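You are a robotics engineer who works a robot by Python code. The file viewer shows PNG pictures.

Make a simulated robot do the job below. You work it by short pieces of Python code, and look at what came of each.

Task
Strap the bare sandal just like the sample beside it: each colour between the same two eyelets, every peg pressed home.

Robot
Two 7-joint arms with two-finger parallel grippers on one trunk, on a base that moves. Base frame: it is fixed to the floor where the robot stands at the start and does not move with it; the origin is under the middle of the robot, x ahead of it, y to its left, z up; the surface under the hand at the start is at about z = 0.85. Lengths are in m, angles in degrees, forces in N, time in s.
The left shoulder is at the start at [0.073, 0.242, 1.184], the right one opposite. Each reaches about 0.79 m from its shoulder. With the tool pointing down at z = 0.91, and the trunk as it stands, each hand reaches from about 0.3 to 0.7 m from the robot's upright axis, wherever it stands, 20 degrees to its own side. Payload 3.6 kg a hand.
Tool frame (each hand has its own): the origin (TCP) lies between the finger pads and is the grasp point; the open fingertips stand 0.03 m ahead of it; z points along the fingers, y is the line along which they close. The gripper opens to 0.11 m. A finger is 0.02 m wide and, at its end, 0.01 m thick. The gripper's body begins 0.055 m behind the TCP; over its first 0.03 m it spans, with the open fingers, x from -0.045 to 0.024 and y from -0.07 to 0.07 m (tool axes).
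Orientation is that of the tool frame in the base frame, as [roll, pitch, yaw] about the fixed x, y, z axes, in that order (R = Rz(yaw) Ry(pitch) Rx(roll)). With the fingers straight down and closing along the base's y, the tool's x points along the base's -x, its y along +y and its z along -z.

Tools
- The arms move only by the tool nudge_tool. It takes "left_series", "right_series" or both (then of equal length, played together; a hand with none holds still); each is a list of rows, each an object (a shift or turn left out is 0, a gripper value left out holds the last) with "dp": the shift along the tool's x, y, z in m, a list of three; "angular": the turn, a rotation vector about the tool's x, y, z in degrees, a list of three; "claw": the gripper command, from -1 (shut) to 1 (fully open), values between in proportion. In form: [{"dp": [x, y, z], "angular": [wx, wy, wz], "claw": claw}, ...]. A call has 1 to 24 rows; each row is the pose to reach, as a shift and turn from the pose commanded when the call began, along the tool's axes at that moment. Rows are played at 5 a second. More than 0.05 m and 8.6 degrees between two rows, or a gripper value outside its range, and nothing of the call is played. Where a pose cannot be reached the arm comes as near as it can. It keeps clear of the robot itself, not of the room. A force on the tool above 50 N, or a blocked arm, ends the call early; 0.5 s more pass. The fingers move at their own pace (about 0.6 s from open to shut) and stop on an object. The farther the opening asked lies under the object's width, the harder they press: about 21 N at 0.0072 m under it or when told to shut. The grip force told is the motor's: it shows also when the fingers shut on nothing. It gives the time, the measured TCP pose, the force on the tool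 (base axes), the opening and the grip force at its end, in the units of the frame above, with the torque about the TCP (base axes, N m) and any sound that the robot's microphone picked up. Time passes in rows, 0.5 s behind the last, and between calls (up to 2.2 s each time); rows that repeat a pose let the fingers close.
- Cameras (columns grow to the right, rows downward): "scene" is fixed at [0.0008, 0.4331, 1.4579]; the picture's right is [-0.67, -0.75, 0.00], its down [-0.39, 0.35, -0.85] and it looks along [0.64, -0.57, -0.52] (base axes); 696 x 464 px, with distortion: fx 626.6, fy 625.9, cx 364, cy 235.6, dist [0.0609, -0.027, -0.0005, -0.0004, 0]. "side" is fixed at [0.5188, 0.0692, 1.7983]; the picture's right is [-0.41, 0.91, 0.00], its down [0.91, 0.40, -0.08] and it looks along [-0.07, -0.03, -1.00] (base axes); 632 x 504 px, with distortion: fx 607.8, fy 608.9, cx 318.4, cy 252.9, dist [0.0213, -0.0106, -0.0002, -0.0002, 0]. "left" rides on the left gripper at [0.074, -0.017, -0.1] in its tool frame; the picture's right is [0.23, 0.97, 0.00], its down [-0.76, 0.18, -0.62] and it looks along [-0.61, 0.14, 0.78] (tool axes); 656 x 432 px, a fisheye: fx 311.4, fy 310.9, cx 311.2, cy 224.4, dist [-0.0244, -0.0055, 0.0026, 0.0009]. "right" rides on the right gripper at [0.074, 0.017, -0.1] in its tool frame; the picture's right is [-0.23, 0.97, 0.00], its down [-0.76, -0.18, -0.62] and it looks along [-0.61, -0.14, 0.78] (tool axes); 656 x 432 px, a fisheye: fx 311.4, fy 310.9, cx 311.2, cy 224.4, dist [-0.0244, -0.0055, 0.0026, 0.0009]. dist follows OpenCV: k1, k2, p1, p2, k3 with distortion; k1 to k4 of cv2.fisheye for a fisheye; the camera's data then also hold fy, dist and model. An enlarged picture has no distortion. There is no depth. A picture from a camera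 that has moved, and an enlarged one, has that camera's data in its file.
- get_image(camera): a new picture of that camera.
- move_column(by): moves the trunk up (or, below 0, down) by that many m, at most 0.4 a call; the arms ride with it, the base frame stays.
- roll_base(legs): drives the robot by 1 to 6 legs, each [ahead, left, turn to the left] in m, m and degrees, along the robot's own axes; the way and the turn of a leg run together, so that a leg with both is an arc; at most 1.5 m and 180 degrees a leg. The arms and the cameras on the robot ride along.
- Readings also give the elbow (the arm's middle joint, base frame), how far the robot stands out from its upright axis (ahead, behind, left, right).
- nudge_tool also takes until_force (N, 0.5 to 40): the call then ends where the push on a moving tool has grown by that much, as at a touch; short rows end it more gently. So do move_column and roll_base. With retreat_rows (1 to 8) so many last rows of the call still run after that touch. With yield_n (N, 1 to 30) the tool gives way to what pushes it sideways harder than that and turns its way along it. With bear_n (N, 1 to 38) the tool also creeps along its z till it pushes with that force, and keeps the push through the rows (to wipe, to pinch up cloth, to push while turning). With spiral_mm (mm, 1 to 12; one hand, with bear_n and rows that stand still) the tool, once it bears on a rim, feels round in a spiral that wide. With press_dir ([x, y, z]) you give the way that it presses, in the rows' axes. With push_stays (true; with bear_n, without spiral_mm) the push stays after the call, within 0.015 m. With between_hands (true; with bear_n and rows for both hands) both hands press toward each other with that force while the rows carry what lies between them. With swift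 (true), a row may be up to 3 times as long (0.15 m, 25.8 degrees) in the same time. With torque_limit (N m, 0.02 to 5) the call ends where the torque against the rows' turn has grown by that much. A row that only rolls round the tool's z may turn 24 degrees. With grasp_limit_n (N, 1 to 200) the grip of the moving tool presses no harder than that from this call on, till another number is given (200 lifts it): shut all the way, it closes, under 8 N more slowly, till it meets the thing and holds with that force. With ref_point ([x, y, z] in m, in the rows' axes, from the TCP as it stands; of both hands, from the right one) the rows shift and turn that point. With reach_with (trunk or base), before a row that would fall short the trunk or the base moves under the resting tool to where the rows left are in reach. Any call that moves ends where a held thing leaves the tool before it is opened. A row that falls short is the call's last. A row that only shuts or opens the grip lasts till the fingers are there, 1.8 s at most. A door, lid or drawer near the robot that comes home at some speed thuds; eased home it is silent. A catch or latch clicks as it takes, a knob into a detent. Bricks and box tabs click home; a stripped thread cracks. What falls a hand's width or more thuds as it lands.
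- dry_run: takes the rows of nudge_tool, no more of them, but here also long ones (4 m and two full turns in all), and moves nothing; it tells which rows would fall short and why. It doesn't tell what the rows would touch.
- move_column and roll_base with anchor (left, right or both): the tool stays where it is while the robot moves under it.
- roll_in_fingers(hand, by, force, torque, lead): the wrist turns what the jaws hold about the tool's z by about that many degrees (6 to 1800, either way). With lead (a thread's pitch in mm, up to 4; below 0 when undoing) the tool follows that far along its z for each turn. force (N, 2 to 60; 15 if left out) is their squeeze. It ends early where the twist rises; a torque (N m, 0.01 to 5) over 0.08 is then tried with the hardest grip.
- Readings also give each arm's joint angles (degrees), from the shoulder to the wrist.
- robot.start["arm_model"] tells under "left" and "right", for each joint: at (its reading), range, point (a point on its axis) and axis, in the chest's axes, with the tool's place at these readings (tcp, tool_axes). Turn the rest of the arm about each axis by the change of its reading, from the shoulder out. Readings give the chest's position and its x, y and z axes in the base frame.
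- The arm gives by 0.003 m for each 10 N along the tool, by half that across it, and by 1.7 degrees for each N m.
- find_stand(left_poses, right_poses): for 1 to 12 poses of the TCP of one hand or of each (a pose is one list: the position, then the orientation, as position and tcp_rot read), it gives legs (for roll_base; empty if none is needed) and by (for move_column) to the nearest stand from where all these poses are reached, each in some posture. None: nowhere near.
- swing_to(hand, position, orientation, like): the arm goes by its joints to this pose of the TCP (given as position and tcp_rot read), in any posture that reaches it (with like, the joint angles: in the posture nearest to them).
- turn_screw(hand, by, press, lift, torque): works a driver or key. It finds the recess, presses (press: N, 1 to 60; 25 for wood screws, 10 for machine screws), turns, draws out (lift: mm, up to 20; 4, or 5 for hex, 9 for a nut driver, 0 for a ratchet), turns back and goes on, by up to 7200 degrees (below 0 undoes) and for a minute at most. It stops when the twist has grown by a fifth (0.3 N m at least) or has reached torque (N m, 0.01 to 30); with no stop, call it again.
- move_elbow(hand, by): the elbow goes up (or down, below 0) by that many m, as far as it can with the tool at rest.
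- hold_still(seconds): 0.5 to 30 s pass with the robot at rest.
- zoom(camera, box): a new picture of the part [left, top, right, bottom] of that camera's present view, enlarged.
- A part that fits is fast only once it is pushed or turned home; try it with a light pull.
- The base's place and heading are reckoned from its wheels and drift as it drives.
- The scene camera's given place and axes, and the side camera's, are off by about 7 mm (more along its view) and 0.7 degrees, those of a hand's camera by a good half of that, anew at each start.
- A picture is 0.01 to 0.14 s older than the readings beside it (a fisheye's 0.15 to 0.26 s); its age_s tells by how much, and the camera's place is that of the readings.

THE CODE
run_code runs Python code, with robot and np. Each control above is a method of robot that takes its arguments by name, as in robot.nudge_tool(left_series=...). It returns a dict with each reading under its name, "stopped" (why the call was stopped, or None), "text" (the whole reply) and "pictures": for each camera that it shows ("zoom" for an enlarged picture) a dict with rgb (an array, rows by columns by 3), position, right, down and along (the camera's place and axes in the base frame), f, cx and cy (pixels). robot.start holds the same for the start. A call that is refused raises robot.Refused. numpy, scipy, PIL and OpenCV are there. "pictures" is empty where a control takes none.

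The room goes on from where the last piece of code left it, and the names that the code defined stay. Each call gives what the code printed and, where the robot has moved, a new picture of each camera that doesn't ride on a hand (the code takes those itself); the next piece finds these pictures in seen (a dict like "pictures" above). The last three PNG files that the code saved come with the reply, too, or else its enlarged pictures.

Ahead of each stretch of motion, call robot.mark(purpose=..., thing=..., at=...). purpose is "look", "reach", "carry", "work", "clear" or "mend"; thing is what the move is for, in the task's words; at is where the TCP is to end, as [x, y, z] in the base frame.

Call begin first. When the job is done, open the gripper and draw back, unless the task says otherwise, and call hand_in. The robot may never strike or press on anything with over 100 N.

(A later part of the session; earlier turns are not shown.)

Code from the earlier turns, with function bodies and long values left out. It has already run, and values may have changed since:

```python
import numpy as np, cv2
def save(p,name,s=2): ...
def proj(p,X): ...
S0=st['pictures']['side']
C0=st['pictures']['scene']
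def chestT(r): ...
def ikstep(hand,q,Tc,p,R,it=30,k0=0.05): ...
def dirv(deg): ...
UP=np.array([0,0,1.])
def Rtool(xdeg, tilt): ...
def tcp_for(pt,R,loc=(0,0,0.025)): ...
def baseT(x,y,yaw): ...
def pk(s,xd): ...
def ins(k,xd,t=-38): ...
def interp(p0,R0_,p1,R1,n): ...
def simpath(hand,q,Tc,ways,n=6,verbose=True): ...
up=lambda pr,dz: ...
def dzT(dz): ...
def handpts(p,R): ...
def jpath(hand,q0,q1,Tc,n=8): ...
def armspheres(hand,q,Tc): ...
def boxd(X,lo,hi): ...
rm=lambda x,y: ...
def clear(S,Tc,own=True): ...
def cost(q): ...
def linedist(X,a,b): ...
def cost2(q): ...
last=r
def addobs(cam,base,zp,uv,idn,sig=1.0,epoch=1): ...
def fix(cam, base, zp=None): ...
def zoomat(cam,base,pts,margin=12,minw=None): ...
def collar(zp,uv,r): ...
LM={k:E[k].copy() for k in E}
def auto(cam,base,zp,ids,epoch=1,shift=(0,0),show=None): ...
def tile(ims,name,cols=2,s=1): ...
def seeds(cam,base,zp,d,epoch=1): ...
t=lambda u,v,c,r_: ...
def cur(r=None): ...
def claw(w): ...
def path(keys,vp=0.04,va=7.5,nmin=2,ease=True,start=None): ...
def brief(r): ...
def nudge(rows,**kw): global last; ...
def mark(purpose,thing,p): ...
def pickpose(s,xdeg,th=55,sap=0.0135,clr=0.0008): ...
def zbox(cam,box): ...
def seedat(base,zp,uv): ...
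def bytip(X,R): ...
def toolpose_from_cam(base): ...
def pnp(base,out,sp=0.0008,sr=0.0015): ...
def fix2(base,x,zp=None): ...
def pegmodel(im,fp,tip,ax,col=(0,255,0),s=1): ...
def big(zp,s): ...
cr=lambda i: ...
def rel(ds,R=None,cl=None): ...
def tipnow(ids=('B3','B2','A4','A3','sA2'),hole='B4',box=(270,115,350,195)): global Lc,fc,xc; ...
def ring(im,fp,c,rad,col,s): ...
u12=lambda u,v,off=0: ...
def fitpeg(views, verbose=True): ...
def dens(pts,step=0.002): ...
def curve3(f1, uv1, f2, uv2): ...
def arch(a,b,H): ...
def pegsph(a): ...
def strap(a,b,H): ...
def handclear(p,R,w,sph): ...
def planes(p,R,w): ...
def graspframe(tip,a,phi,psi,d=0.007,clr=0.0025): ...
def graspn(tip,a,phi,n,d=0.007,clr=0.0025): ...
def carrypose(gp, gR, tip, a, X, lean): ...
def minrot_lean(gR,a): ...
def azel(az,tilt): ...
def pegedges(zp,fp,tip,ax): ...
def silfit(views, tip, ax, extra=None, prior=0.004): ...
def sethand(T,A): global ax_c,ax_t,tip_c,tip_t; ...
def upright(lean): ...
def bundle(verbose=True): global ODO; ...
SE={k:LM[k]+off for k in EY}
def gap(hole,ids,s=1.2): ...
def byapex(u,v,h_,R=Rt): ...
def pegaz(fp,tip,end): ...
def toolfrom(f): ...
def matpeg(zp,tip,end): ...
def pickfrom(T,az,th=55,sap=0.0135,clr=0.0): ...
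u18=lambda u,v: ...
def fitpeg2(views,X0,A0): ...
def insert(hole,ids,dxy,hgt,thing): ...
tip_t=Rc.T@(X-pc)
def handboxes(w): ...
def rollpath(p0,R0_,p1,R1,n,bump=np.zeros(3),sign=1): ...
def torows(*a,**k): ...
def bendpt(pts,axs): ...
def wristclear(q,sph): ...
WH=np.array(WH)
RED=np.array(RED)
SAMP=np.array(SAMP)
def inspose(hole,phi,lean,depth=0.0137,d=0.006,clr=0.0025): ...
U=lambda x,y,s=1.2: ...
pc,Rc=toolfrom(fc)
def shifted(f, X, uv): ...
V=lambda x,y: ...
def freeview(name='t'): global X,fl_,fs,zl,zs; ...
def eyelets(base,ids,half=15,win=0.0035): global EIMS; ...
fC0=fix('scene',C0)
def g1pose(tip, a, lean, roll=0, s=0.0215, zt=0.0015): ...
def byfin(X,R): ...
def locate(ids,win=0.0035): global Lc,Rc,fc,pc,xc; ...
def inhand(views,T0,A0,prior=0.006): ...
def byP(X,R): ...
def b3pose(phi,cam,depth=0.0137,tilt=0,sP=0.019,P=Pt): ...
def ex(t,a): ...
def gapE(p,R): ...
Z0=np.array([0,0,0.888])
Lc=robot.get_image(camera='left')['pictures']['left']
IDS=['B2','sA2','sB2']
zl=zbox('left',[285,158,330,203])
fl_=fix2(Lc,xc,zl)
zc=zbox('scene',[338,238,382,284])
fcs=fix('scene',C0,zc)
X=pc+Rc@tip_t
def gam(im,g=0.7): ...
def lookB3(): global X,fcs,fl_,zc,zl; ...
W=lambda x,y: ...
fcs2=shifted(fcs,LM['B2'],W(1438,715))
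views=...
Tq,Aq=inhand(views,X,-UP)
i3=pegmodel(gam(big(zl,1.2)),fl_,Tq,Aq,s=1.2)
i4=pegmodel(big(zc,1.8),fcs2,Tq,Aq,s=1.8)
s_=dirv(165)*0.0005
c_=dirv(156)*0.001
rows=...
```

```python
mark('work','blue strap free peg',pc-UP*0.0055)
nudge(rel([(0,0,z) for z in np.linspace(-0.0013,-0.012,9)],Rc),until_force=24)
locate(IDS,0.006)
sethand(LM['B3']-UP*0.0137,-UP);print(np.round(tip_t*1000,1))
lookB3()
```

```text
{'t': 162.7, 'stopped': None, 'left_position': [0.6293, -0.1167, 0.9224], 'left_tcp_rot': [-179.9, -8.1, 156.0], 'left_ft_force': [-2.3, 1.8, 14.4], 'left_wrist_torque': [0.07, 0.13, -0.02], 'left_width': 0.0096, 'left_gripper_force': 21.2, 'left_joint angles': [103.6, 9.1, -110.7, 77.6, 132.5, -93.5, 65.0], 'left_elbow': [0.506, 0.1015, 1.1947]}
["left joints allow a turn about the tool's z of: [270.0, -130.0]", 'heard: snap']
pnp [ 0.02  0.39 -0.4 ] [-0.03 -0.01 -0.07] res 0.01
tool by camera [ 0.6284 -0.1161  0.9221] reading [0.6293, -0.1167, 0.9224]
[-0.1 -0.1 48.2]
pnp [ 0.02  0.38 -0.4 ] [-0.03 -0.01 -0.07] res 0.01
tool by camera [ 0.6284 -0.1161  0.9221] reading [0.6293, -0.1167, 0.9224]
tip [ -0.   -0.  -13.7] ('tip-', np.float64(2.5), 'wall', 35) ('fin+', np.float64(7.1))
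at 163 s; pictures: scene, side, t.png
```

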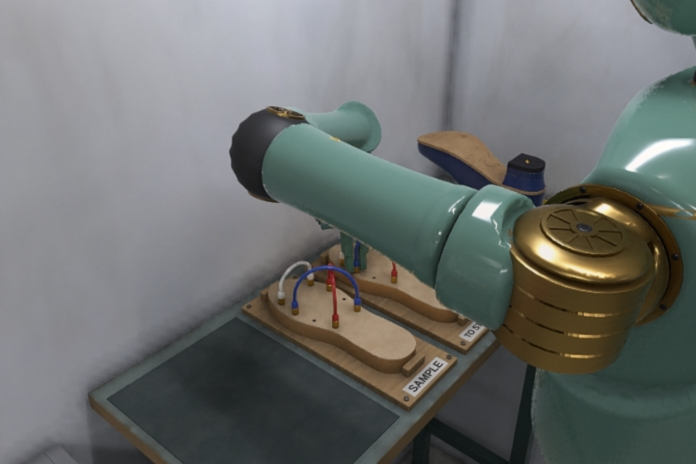

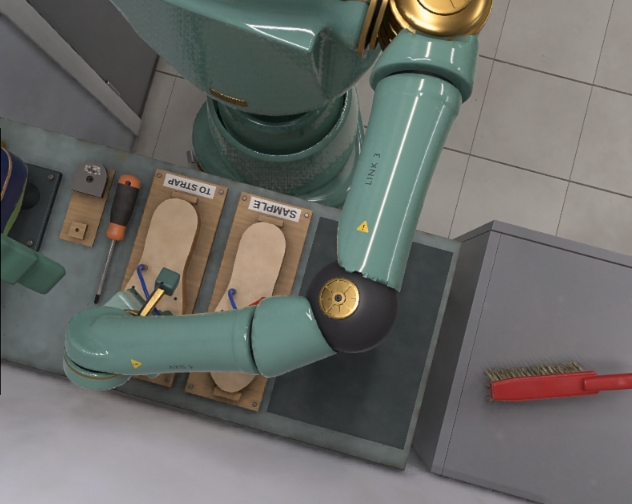

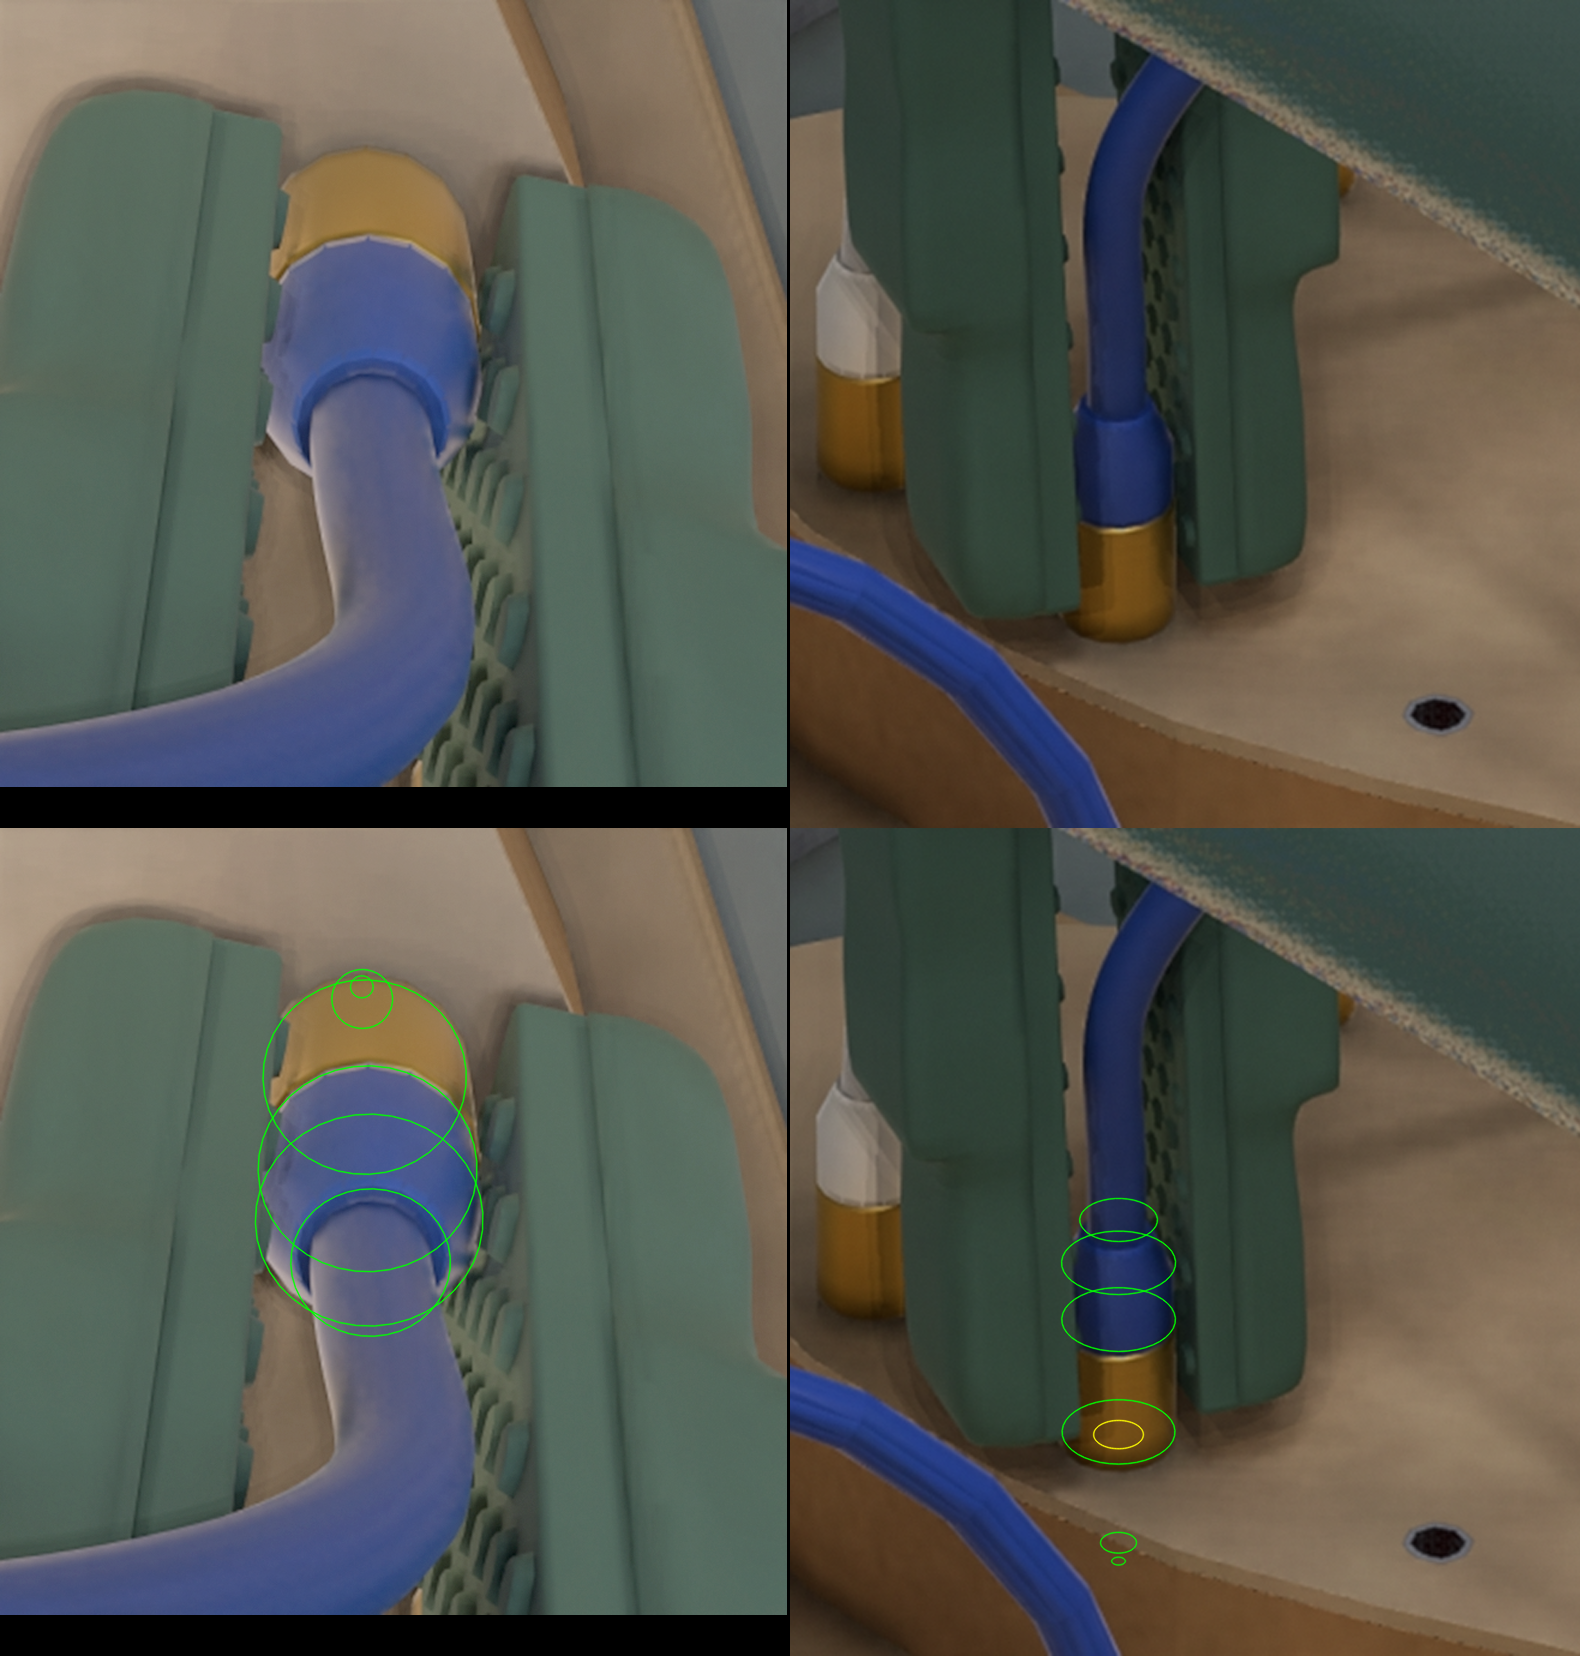

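```python
zt=Rc[:,2];o_=dirv(-24)
ds=[UP*0.0055,UP*0.006,UP*0.0065-zt*0.001,UP*0.006-zt*0.012+o_*0.0015,UP*0.006-zt*0.032+o_*0.0025,UP*0.006-zt*0.054+o_*0.002,UP*0.006-zt*0.072,UP*0.006-zt*0.080-o_*0.003]
rows=rel(ds,Rc)
for r_ in rows[1:]: r_['claw']=claw(0.0135)
for r_ in rows[6:]: r_['claw']=claw(0.017)
mark('clear','blue strap free peg',pc+ds[-1]-UP*0.006)
nudge(rows)
locate(['B2','sA2'],0.006)
zl=zbox('left',[150,90,400,300]);fl_=fix2(Lc,xc,zl)
zc=zbox('scene',[335,205,430,290]);fcs=fix('scene',C0,zc)
tile([big(zl,1.2),big(zc,1.2),Lc['rgb']],'t')
```

```text
{'t': 164.8, 'stopped': None, 'left_position': [0.6374, -0.1181, 1.0028], 'left_tcp_rot': [-179.9, -8.0, 156.0], 'left_ft_force': [-0.1, -0.7, -0.2], 'left_wrist_torque': [-0.02, 0.04, 0.01], 'left_width': 0.0174, 'left_gripper_force': 0.1, 'left_joint angles': [112.0, 9.4, -108.0, 77.2, 142.9, -101.7, 67.0], 'left_elbow': [0.4934, 0.1058, 1.242]}
["left joints allow a turn about the tool's z of: [280.0, -120.0]"]
pnp [-0.31 -0.24 -0.44] [-0.05  0.05 -0.01] res 0.0
tool by camera [ 0.6369 -0.1181  1.0009] reading [0.6374, -0.1181, 1.0028]
at 165 s; pictures: scene, side, t.png
```

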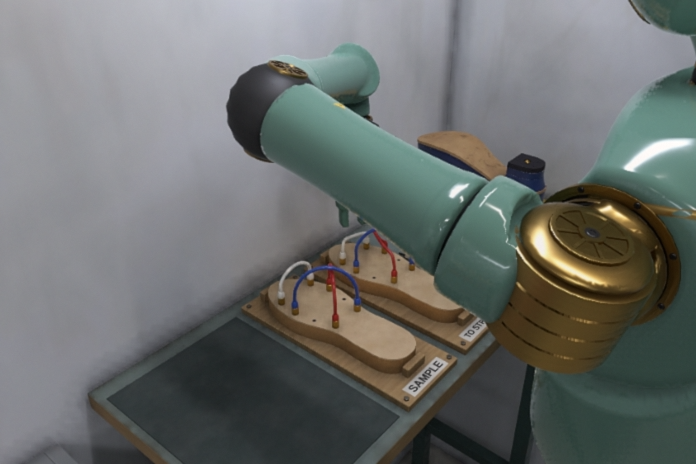

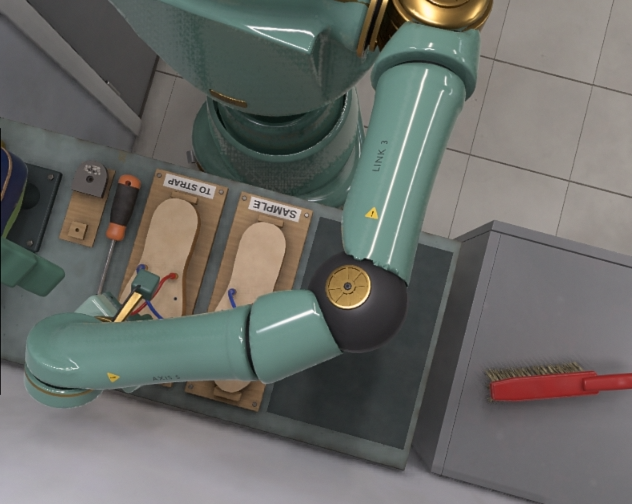

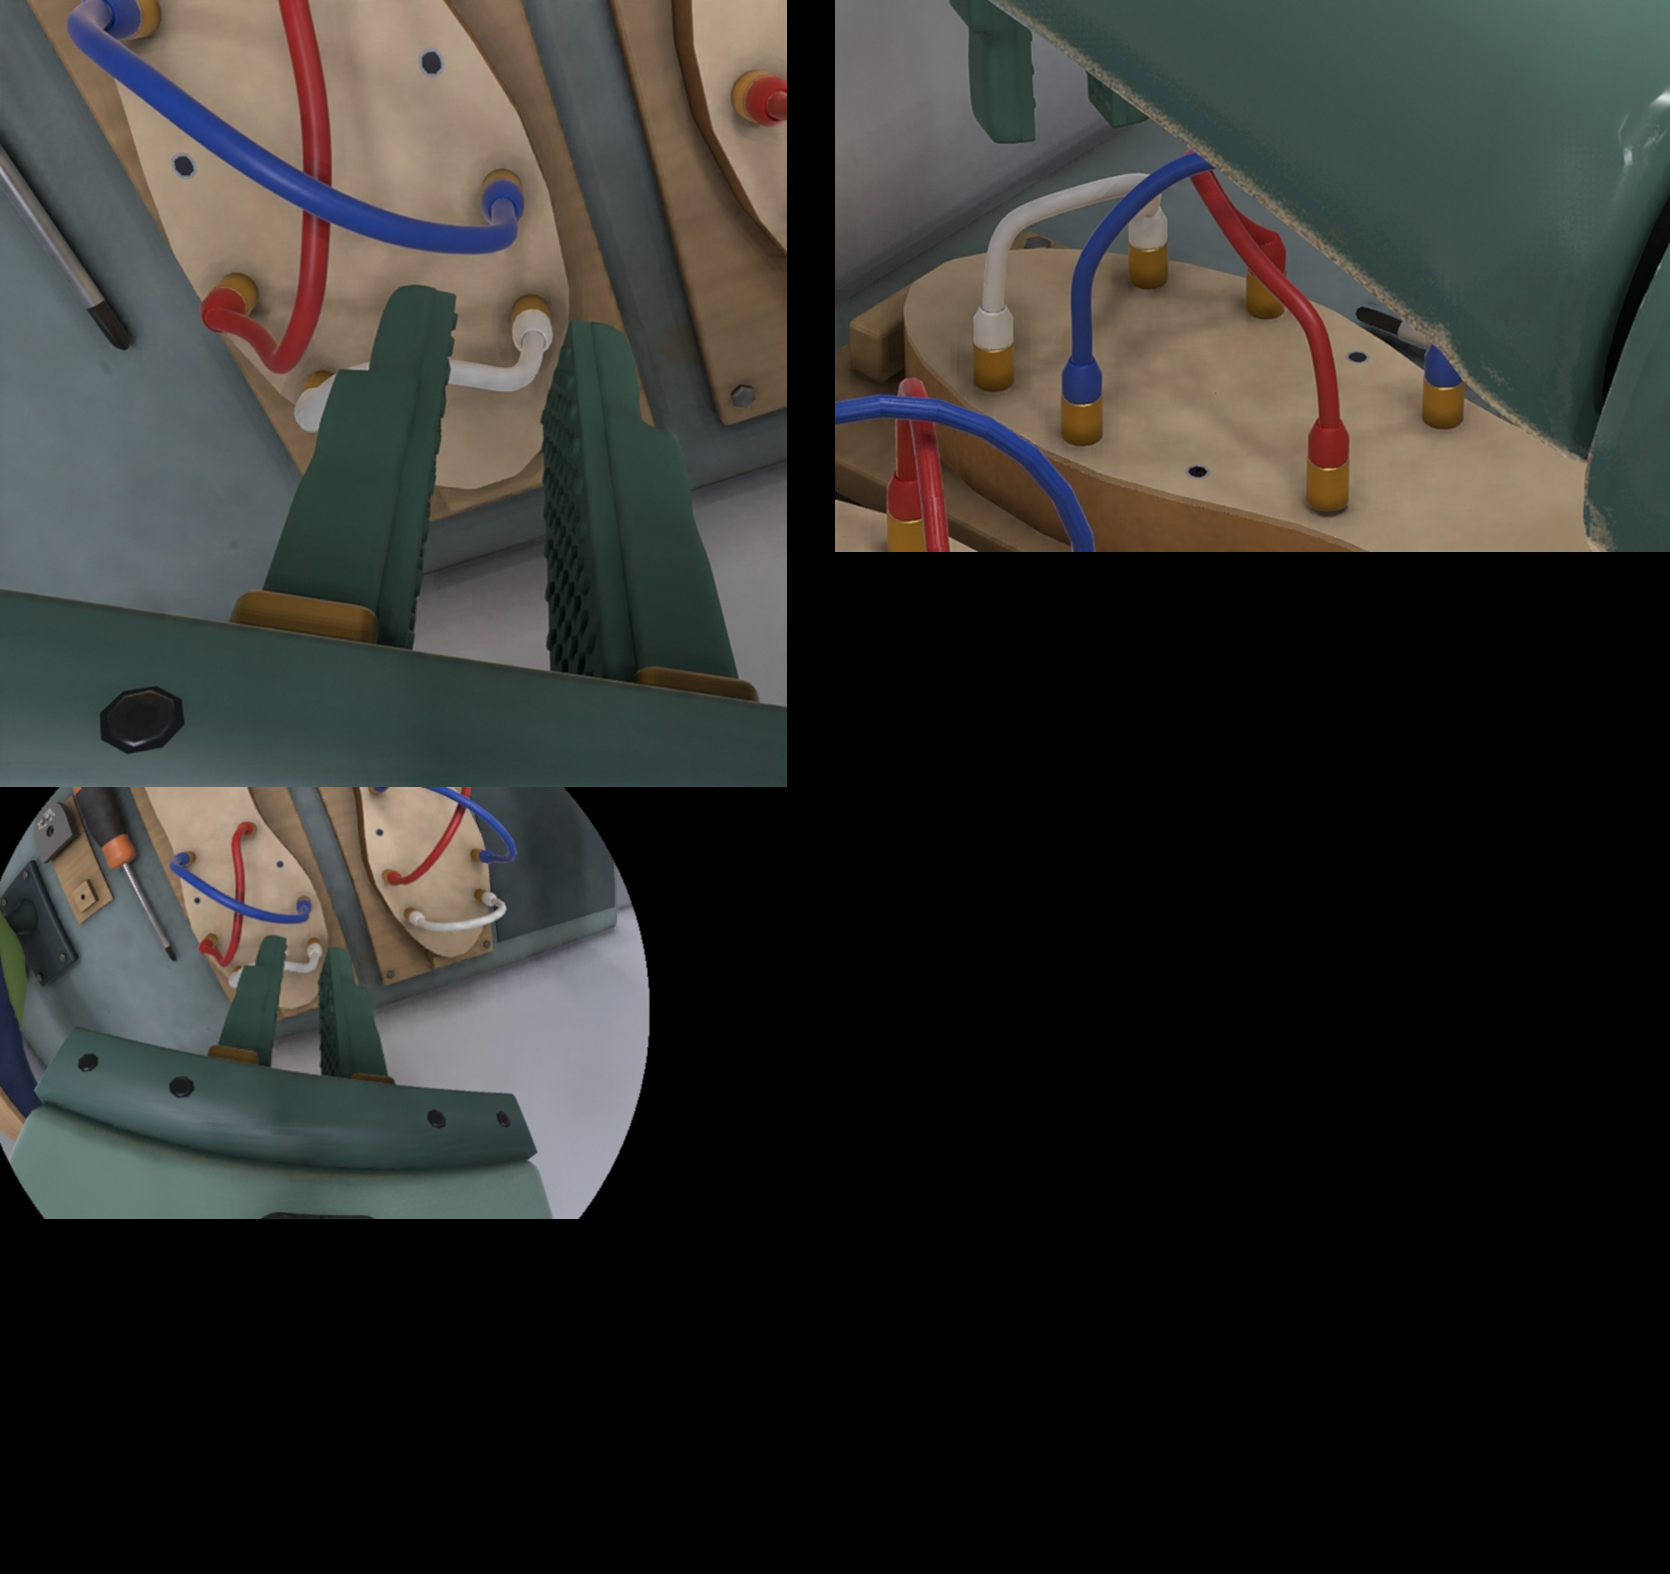

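```python
def collars(name='t'):
    ims=[]
    for k,P_ in [(k,LM[k]) for k in('A1','B3','B1','A3','A4','B4')]+[('sB1',SE['B1']),('sB3',SE['B3'])]:
        u_=proj(fC0,P_+UP*0.008)[0];z_=zbox('scene',[u_[0]-15,u_[1]-10,u_[0]+15,u_[1]+10]);f_=fix('scene',C0,z_);im=z_['rgb'].copy()
        for hg in(0,0.012): ring(im,f_,P_+UP*hg,0.0052,(0,255,0),1)
        cv2.putText(im,k,(160,40),0,1,(255,255,0),2);ims.append(im[:,150:546])
    tile(ims,name,cols=4)
collars()
zs=zbox('side',[105,250,200,345]);fs=fix('side',S0,zs);save(big(zs,1.3),'s',1)
```

```text
at 165 s; pictures: t.png, s.png
```

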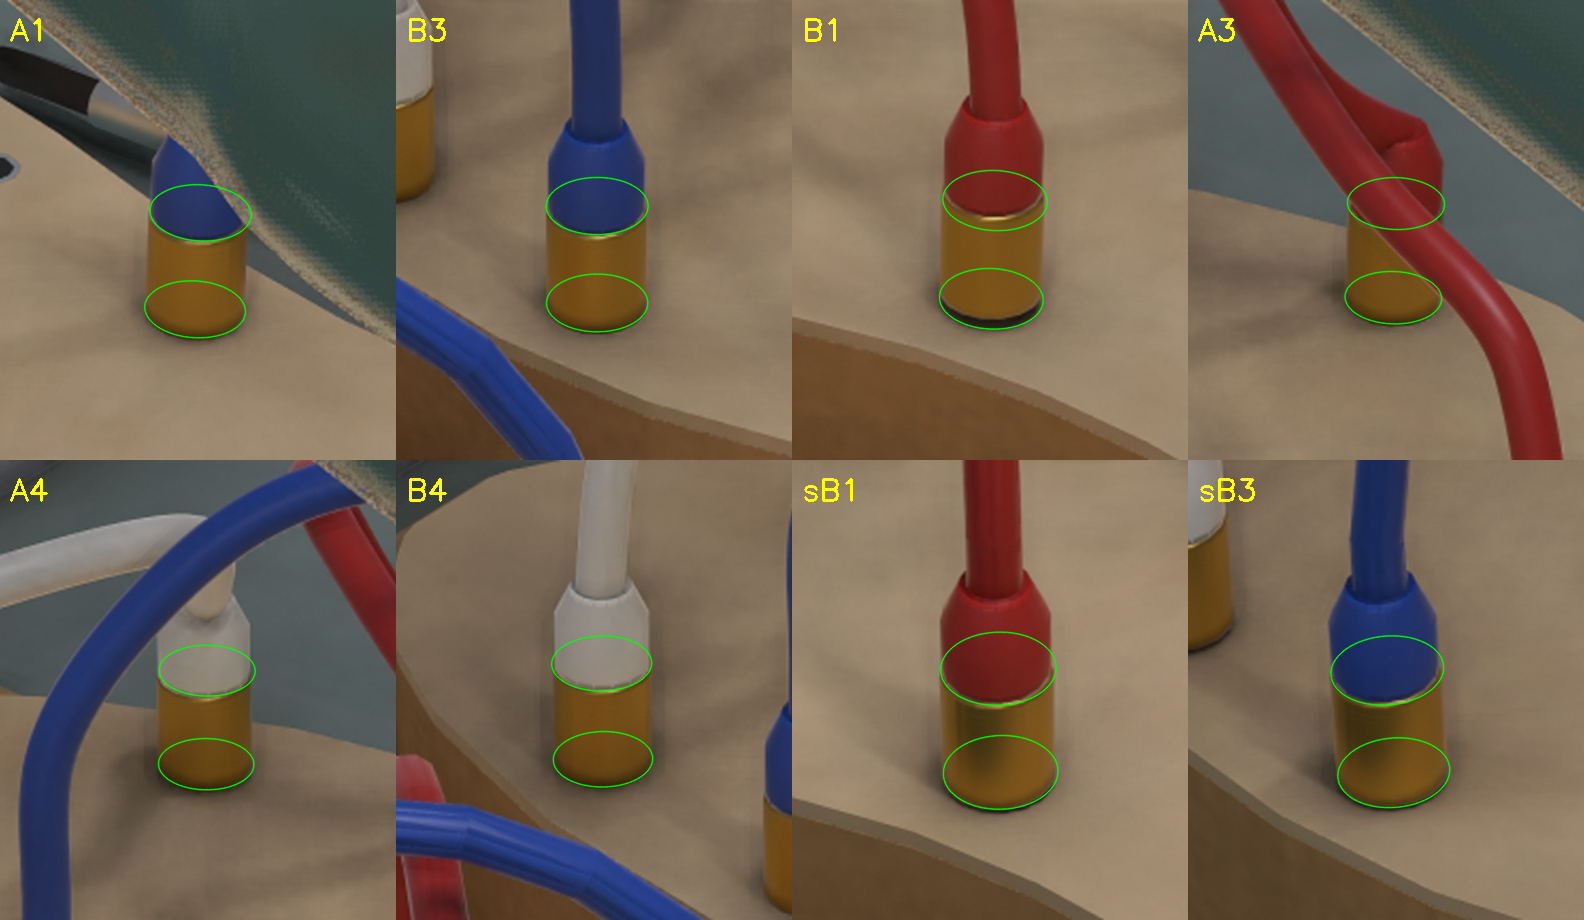

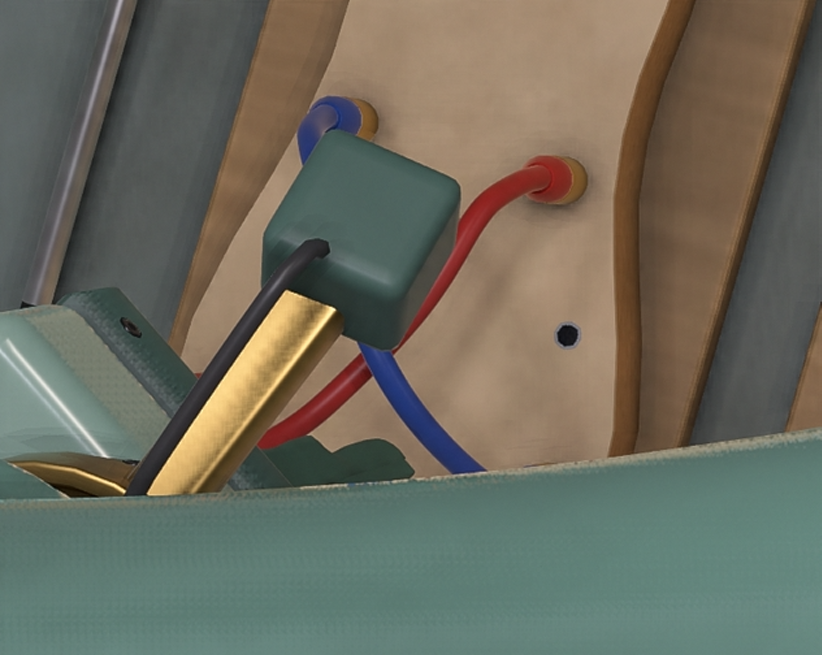

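```python
ts=np.linspace(0,np.pi,50);a_,b_=LM['A1'],LM['B3']
BA=np.array([np.r_[(a_+b_)/2+(a_-b_)/2*np.cos(t)+UP*(0.025+0.049*np.sin(t)),0.004] for t in ts]+pegsph(a_)+pegsph(b_))
GB=inspose('B1',22,170,depth=0.0122,d=0.006,clr=0.004)
preB=(GB[0]-GB[1][:,2]*0.022,GB[1])
ks=[byfin([0.590,-0.126,0.888+0.094],Rtool(162,-5)),byfin([0.548,-0.1345,0.888+0.072],Rtool(168,-18)),preB]
ps=path(ks,vp=0.025,va=7,start=(pc,Rc))
Tc=chestT(last);q=np.array(last['left_joint angles'],float);ok=True
for p_,R_ in ps+[GB]:
    q,ep,er,pts=ikstep('left',q,Tc,p_,R_,it=30);cl=[handclear(p_,R_,0.0175,x_)[1] for x_ in(BA,RED,WH,SAMP)]
    print(np.round(p_+R_[:,2]*0.03-Z0,3),cl,np.round(q).astype(int),np.round(pts[5],2),round(ep*1000,1));ok&=min(cl[0],cl[2],cl[3])>5 and cl[1]>2.5 and ep<0.001
print(ok,planes(*GB,0.01))
if ok:
    mark('mend','red strap peg',preB[0])
    nudge(torows(ps,start=(pc,Rc)))
    locate(['B2','sA2'],0.006)
    zl=zbox('left',[240,90,400,230]);fl_=fix2(Lc,xc,zl);i1=pegmodel(big(zl,1.2),fl_,LM['B1']-UP*0.0122,-UP,s=1.2)
    tile([i1,Lc['rgb']],'t');print(GB[0]-pc,Rc.T@(GB[0]-pc))
```

```text
[ 0.623 -0.119  0.088] [np.float64(14.5), np.float64(29.7), np.float64(39.3), np.float64(60.1)] [ 108   13 -100   84  137 -105   76] [ 0.64 -0.13  1.2 ] 0.0
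[ 0.604 -0.123  0.093] [np.float64(15.7), np.float64(35.2), np.float64(53.5), np.float64(63.9)] [ 107   17  -97   95  129 -102   85] [ 0.6  -0.12  1.2 ] 0.0
[ 0.586 -0.127  0.094] [np.float64(17.7), np.float64(40.4), np.float64(65.4), np.float64(70.2)] [107  20 -96 105 122 -99  94] [ 0.56 -0.12  1.2 ] 0.0
[ 0.566 -0.13   0.088] [np.float64(22.4), np.float64(42.4), np.float64(77.4), np.float64(68.4)] [107  21 -97 114 114 -96 103] [ 0.52 -0.12  1.19] 0.0
[ 0.55  -0.134  0.077] [np.float64(28.6), np.float64(37.0), np.float64(87.6), np.float64(66.8)] [107  21 -99 121 106 -95 114] [ 0.49 -0.12  1.18] 0.0
[ 0.549 -0.136  0.056] [np.float64(24.5), np.float64(19.6), np.float64(83.6), np.float64(63.9)] [ 103   21 -100  123   97  -96  120] [ 0.47 -0.12  1.15] 0.0
[ 0.55  -0.136  0.038] [np.float64(25.8), np.float64(9.0), np.float64(82.9), np.float64(56.1)] [  99   21 -101  123   93  -98  122] [ 0.47 -0.12  1.13] 0.0
[ 0.55  -0.136  0.03 ] [np.float64(26.7), np.float64(7.3), np.float64(83.8), np.float64(50.0)] [  97   21 -100  123   91  -99  123] [ 0.47 -0.12  1.12] 0.0
[ 0.558 -0.137  0.009] [np.float64(22.2), np.float64(3.5), np.float64(79.1), np.float64(32.6)] [  92   21  -99  121   87 -100  121] [ 0.48 -0.12  1.1 ] 0.0
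True ('tip+', np.float64(5.1), 'wall', 167)
{'t': 166.7, 'stopped': None, 'left_position': [0.5403, -0.135, 0.9457], 'left_tcp_rot': [179.8, 22.1, 169.7], 'left_ft_force': [0.4, 0.0, 0.2], 'left_wrist_torque': [0.01, 0.0, 0.0], 'left_width': 0.0174, 'left_gripper_force': 0.1, 'left_joint angles': [115.5, 14.5, -117.3, 123.2, 88.8, -76.5, 123.1], 'left_elbow': [0.4848, 0.1334, 1.2591]}
["left joints allow a turn about the tool's z of: [290.0, -50.0]"]
pnp [-2.49 -0.37  1.13] [ 2.69  0.5  -2.03] res 0.24
tool by camera [ 0.536  -0.1364  0.9451] reading [0.5403, -0.135, 0.9457]
[ 0.0112  0.0008 -0.0201] [-0.0028  0.0022  0.0227]
at 167 s; pictures: scene, side, t.png
```

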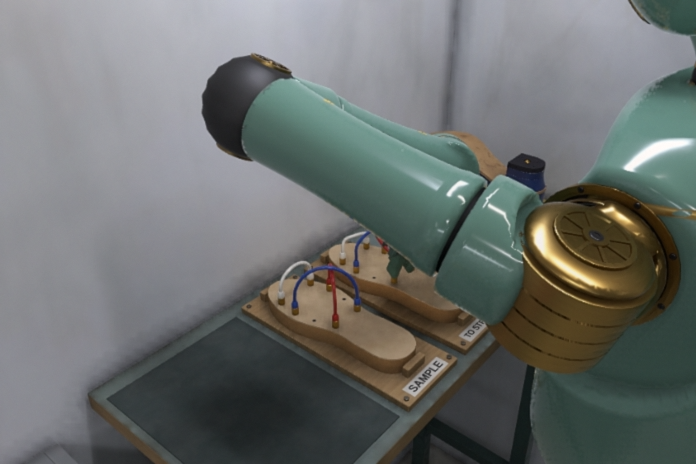

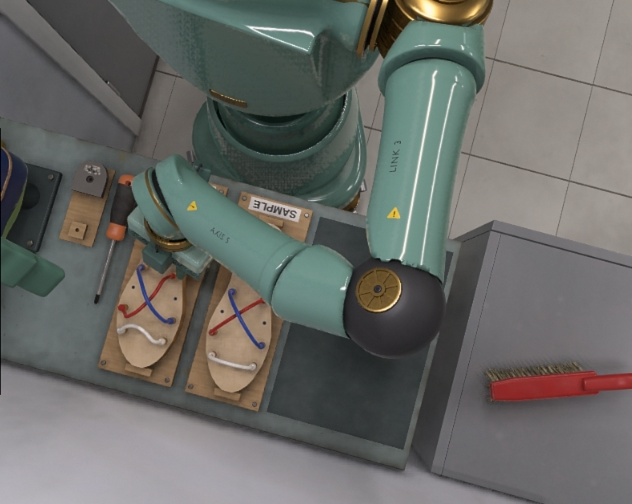

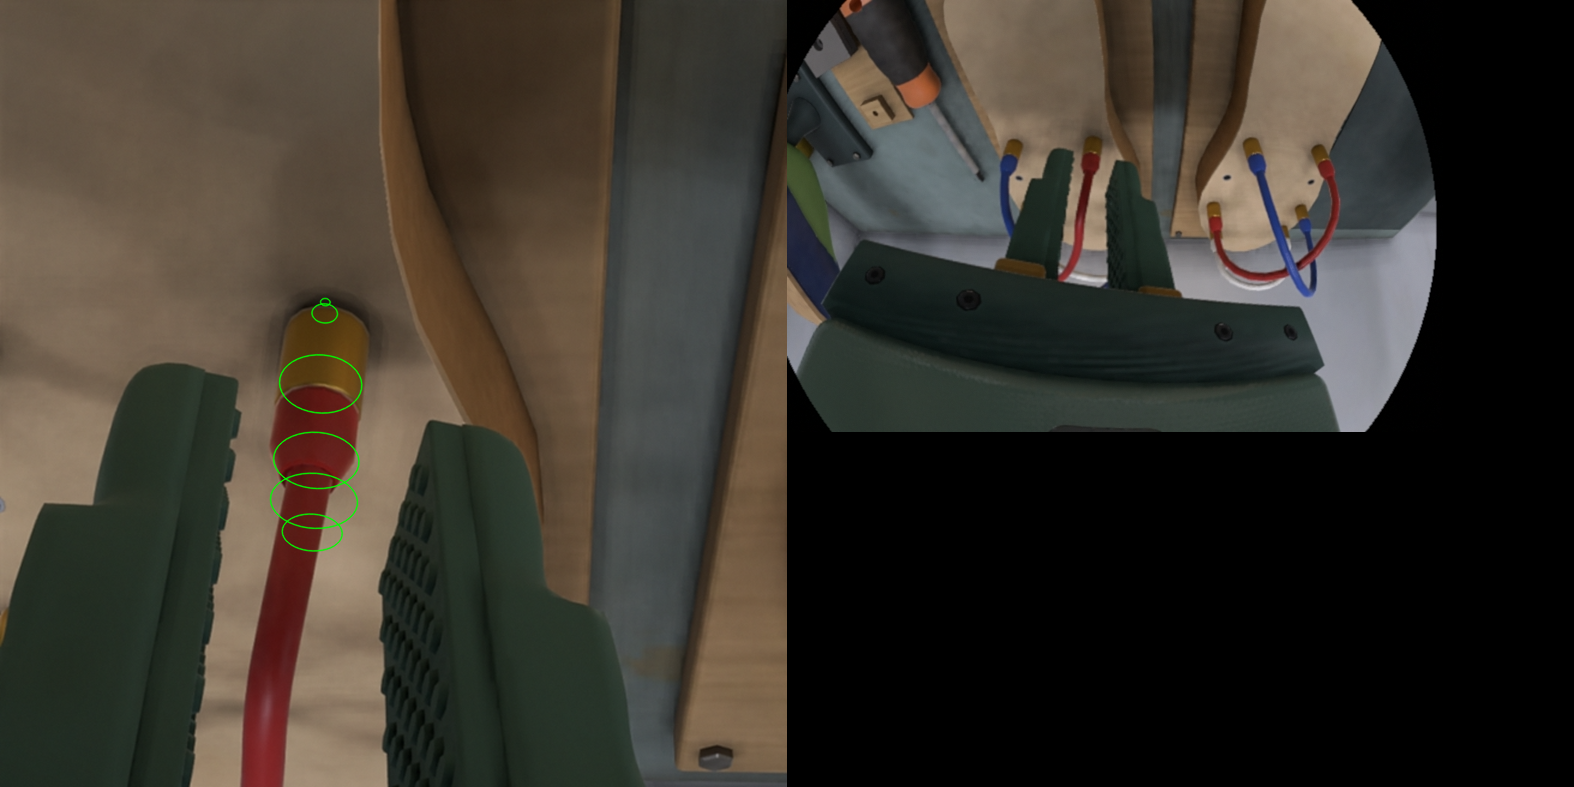

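```python
IDS=['A2','sA2','sB2']
locate(IDS,0.005)
zl=zbox('left',[270,115,345,200]);fl_=fix2(Lc,xc,zl);i1=pegmodel(big(zl,1.2),fl_,LM['B1']-UP*0.0122,-UP,s=1.2)
tile([i1]+[cv2.resize(e_,(390,390)) for e_ in EIMS],'t',cols=4);print(GB[0]-pc,Rc.T@(GB[0]-pc))
```

```text
pnp [-1.18  0.27  3.09] [ 0.05 -0.23 -0.03] res 0.02
tool by camera [ 0.5383 -0.1351  0.9486] reading [0.5403, -0.135, 0.9457]
[ 0.0089 -0.0004 -0.0236] [0.0008 0.001  0.0252]
at 167 s; pictures: none, as the robot has not moved
```

```python
zc=zbox('scene',[375,240,425,295]);fcs=fix('scene',C0,zc);i2=big(zc,1.2)
for s_ in(1,-1):
    c=np.array([[x,s_*y,0.03] for x,y in((-.01,.0087),(.01,.0087),(.01,.0192),(-.01,.0192))])@Rc.T+pc
    cv2.polylines(i2,[np.round((proj(fcs,c)+.5)*1.2*16).astype(np.int32)],True,(0,255,0),1,cv2.LINE_AA,4)
tile([i1,i2],'chk1')
```

```text
at 167 s; pictures: chk1.png
```

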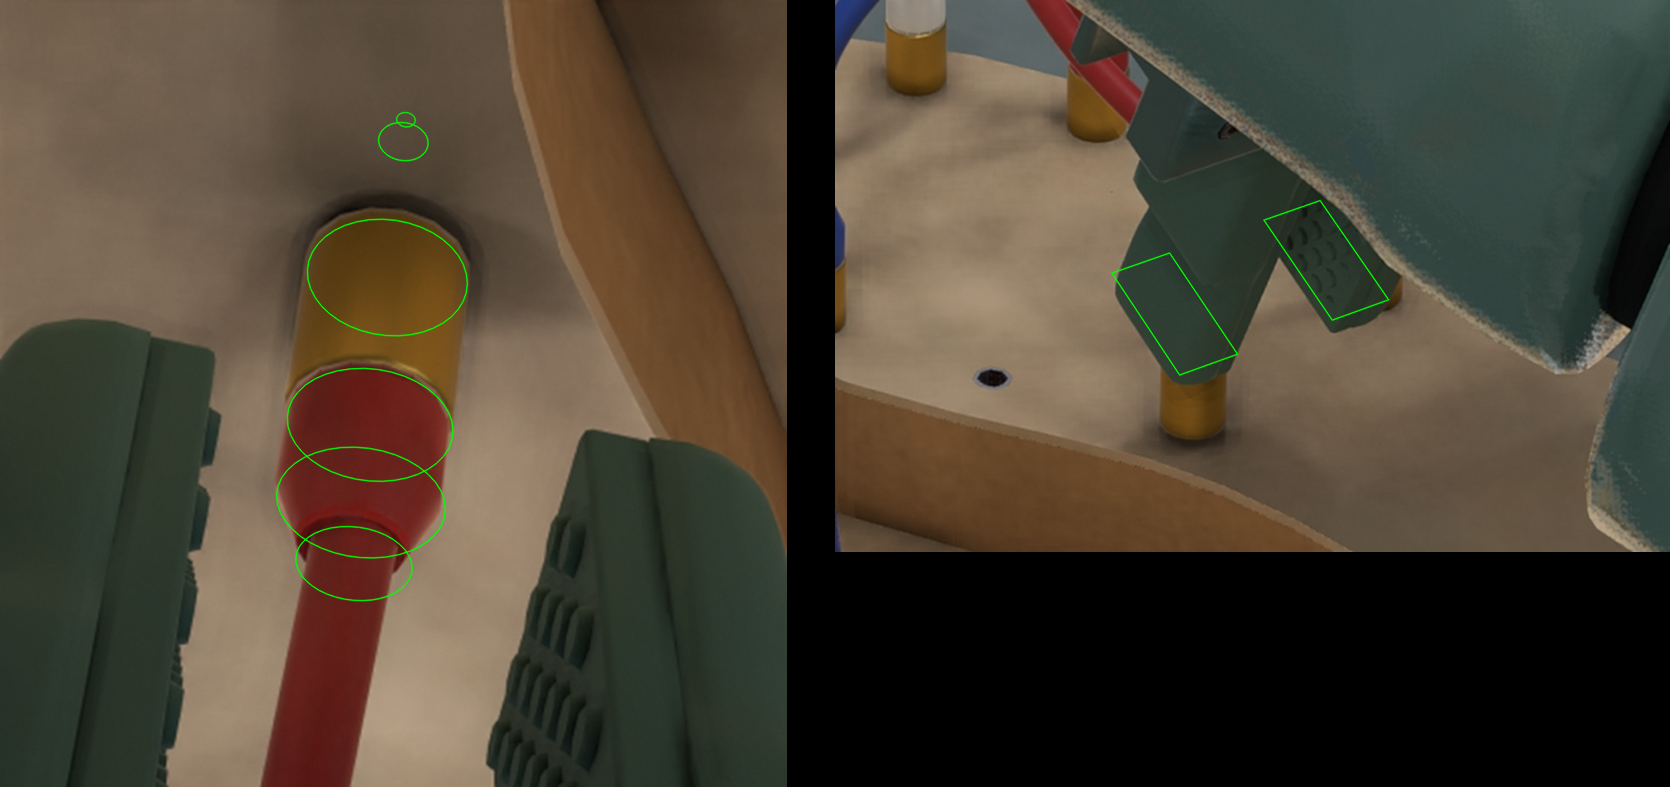

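```python
d=np.array([0.0087,-0.0005,-0.0218])
mark('mend','red strap peg',pc+d)
rows=rel([d*t for t in(0.25,0.58,0.86,1,1,1,1)],Rc)
for r_ in rows[4:]: r_['claw']=-1
nudge(rows)
if 0.0085<last['left_width']<0.0105:
    mark('mend','red strap peg',pc+d-UP*0.0015)
    nudge(rel([(0,0,z) for z in np.linspace(-0.0013,-0.009,7)],Rc),until_force=22)
locate(IDS,0.005)
zl=zbox('left',[270,125,345,210]);fl_=fix2(Lc,xc,zl);i1=big(zl,1.2)
for hg in(0,0.012): ring(i1,fl_,LM['B1']+UP*hg,0.0052,(0,255,0),1.2)
zc=zbox('scene',[375,250,415,295]);fcs=fix('scene',C0,zc);i2=big(zc,1.2)
ring(i2,fcs,LM['B1'],0.0052,(0,255,0),1.2)
tile([i1,i2],'chk2');print(planes(pc,Rc,0.01))
```

```text
{'t': 168.6, 'stopped': None, 'left_position': [0.5477, -0.1355, 0.9238], 'left_tcp_rot': [179.7, 22.2, 169.7], 'left_ft_force': [-0.2, -0.9, 0.7], 'left_wrist_torque': [-0.05, -0.02, 0.03], 'left_width': 0.0092, 'left_gripper_force': 21.3, 'left_joint angles': [112.0, 13.9, -118.7, 120.5, 85.2, -75.5, 122.2], 'left_elbow': [0.4911, 0.1321, 1.2372]}
['left_mean force: [-0.31, -0.38, 0.61]', 'right_mean force: [-0.23, 0.16, 0.13]', "left joints allow a turn about the tool's z of: [300.0, -50.0]"]
{'t': 170.3, 'stopped': None, 'left_position': [0.5474, -0.1359, 0.9202], 'left_tcp_rot': [179.8, 22.8, 170.0], 'left_ft_force': [-0.3, 0.5, 16.7], 'left_wrist_torque': [-0.06, -0.28, -0.01], 'left_width': 0.0098, 'left_gripper_force': 20.7, 'left_joint angles': [111.5, 14.0, -119.0, 120.7, 83.5, -75.7, 123.2], 'left_elbow': [0.4936, 0.1313, 1.2316]}
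["left joints allow a turn about the tool's z of: [310.0, -50.0]"]
pnp [-0.37  0.15  1.25] [ 0.14 -0.08 -0.05] res 0.01
tool by camera [ 0.5465 -0.1357  0.9212] reading [0.5474, -0.1359, 0.9202]
('tip-', np.float64(1.2), 'wall', 169)
at 170 s; pictures: scene, side, chk2.png
```

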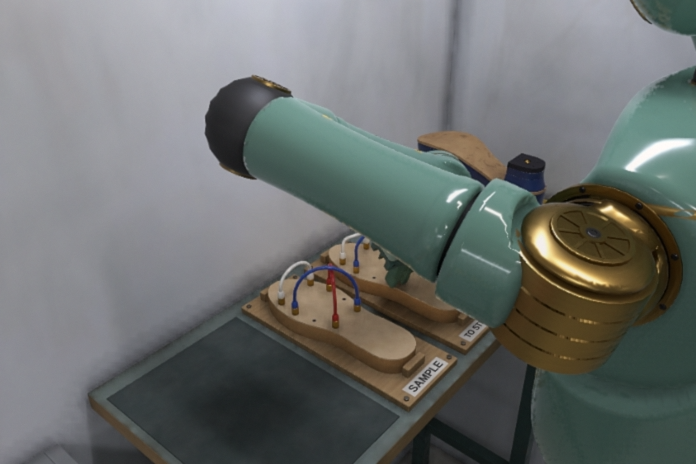

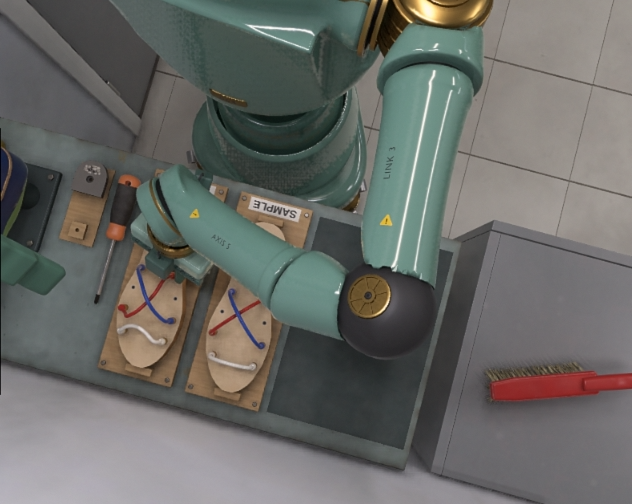

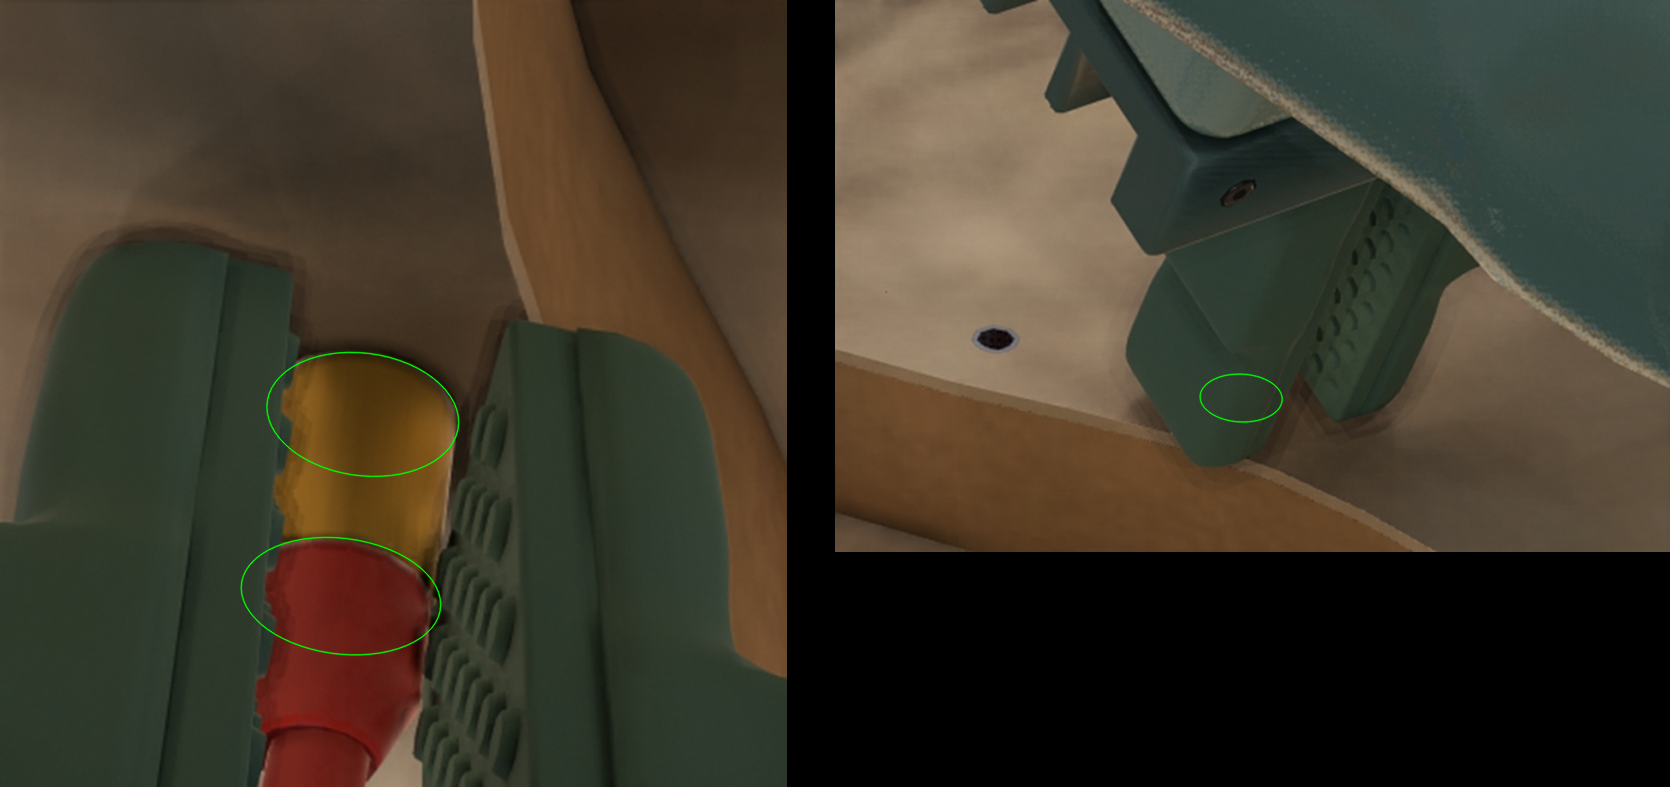

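```python
zt=Rc[:,2]
ds=[UP*0.0042,UP*0.0048,UP*0.0056-zt*0.001,UP*0.0056-zt*0.014,UP*0.0056-zt*0.036,UP*0.0056-zt*0.056,UP*0.0056-zt*0.066]
rows=rel(ds,Rc)
for r_ in rows[1:]: r_['claw']=claw(0.018)
for r_,w_ in zip(rows[4:],(0.024,0.034,0.04)): r_['claw']=claw(w_)
mark('clear','red strap peg',pc-zt*0.066)
nudge(rows)
collars('col2')
Lc=robot.get_image(camera='left')['pictures']['left']
zl=zbox('left',[200,60,380,240]);save(big(zl,1.4),'hand2',1)
```

```text
{'t': 172.3, 'stopped': None, 'left_position': [0.5225, -0.1323, 0.9819], 'left_tcp_rot': [-179.8, 22.3, 169.9], 'left_ft_force': [0.0, 0.0, -1.5], 'left_wrist_torque': [0.03, 0.03, -0.03], 'left_width': 0.0395, 'left_gripper_force': 0.0, 'left_joint angles': [122.1, 15.7, -115.2, 128.1, 94.6, -76.5, 124.4], 'left_elbow': [0.4752, 0.136, 1.2899]}
["left joints allow a turn about the tool's z of: [300.0, -40.0]"]
at 172 s; pictures: scene, side, col2.png, hand2.png
```

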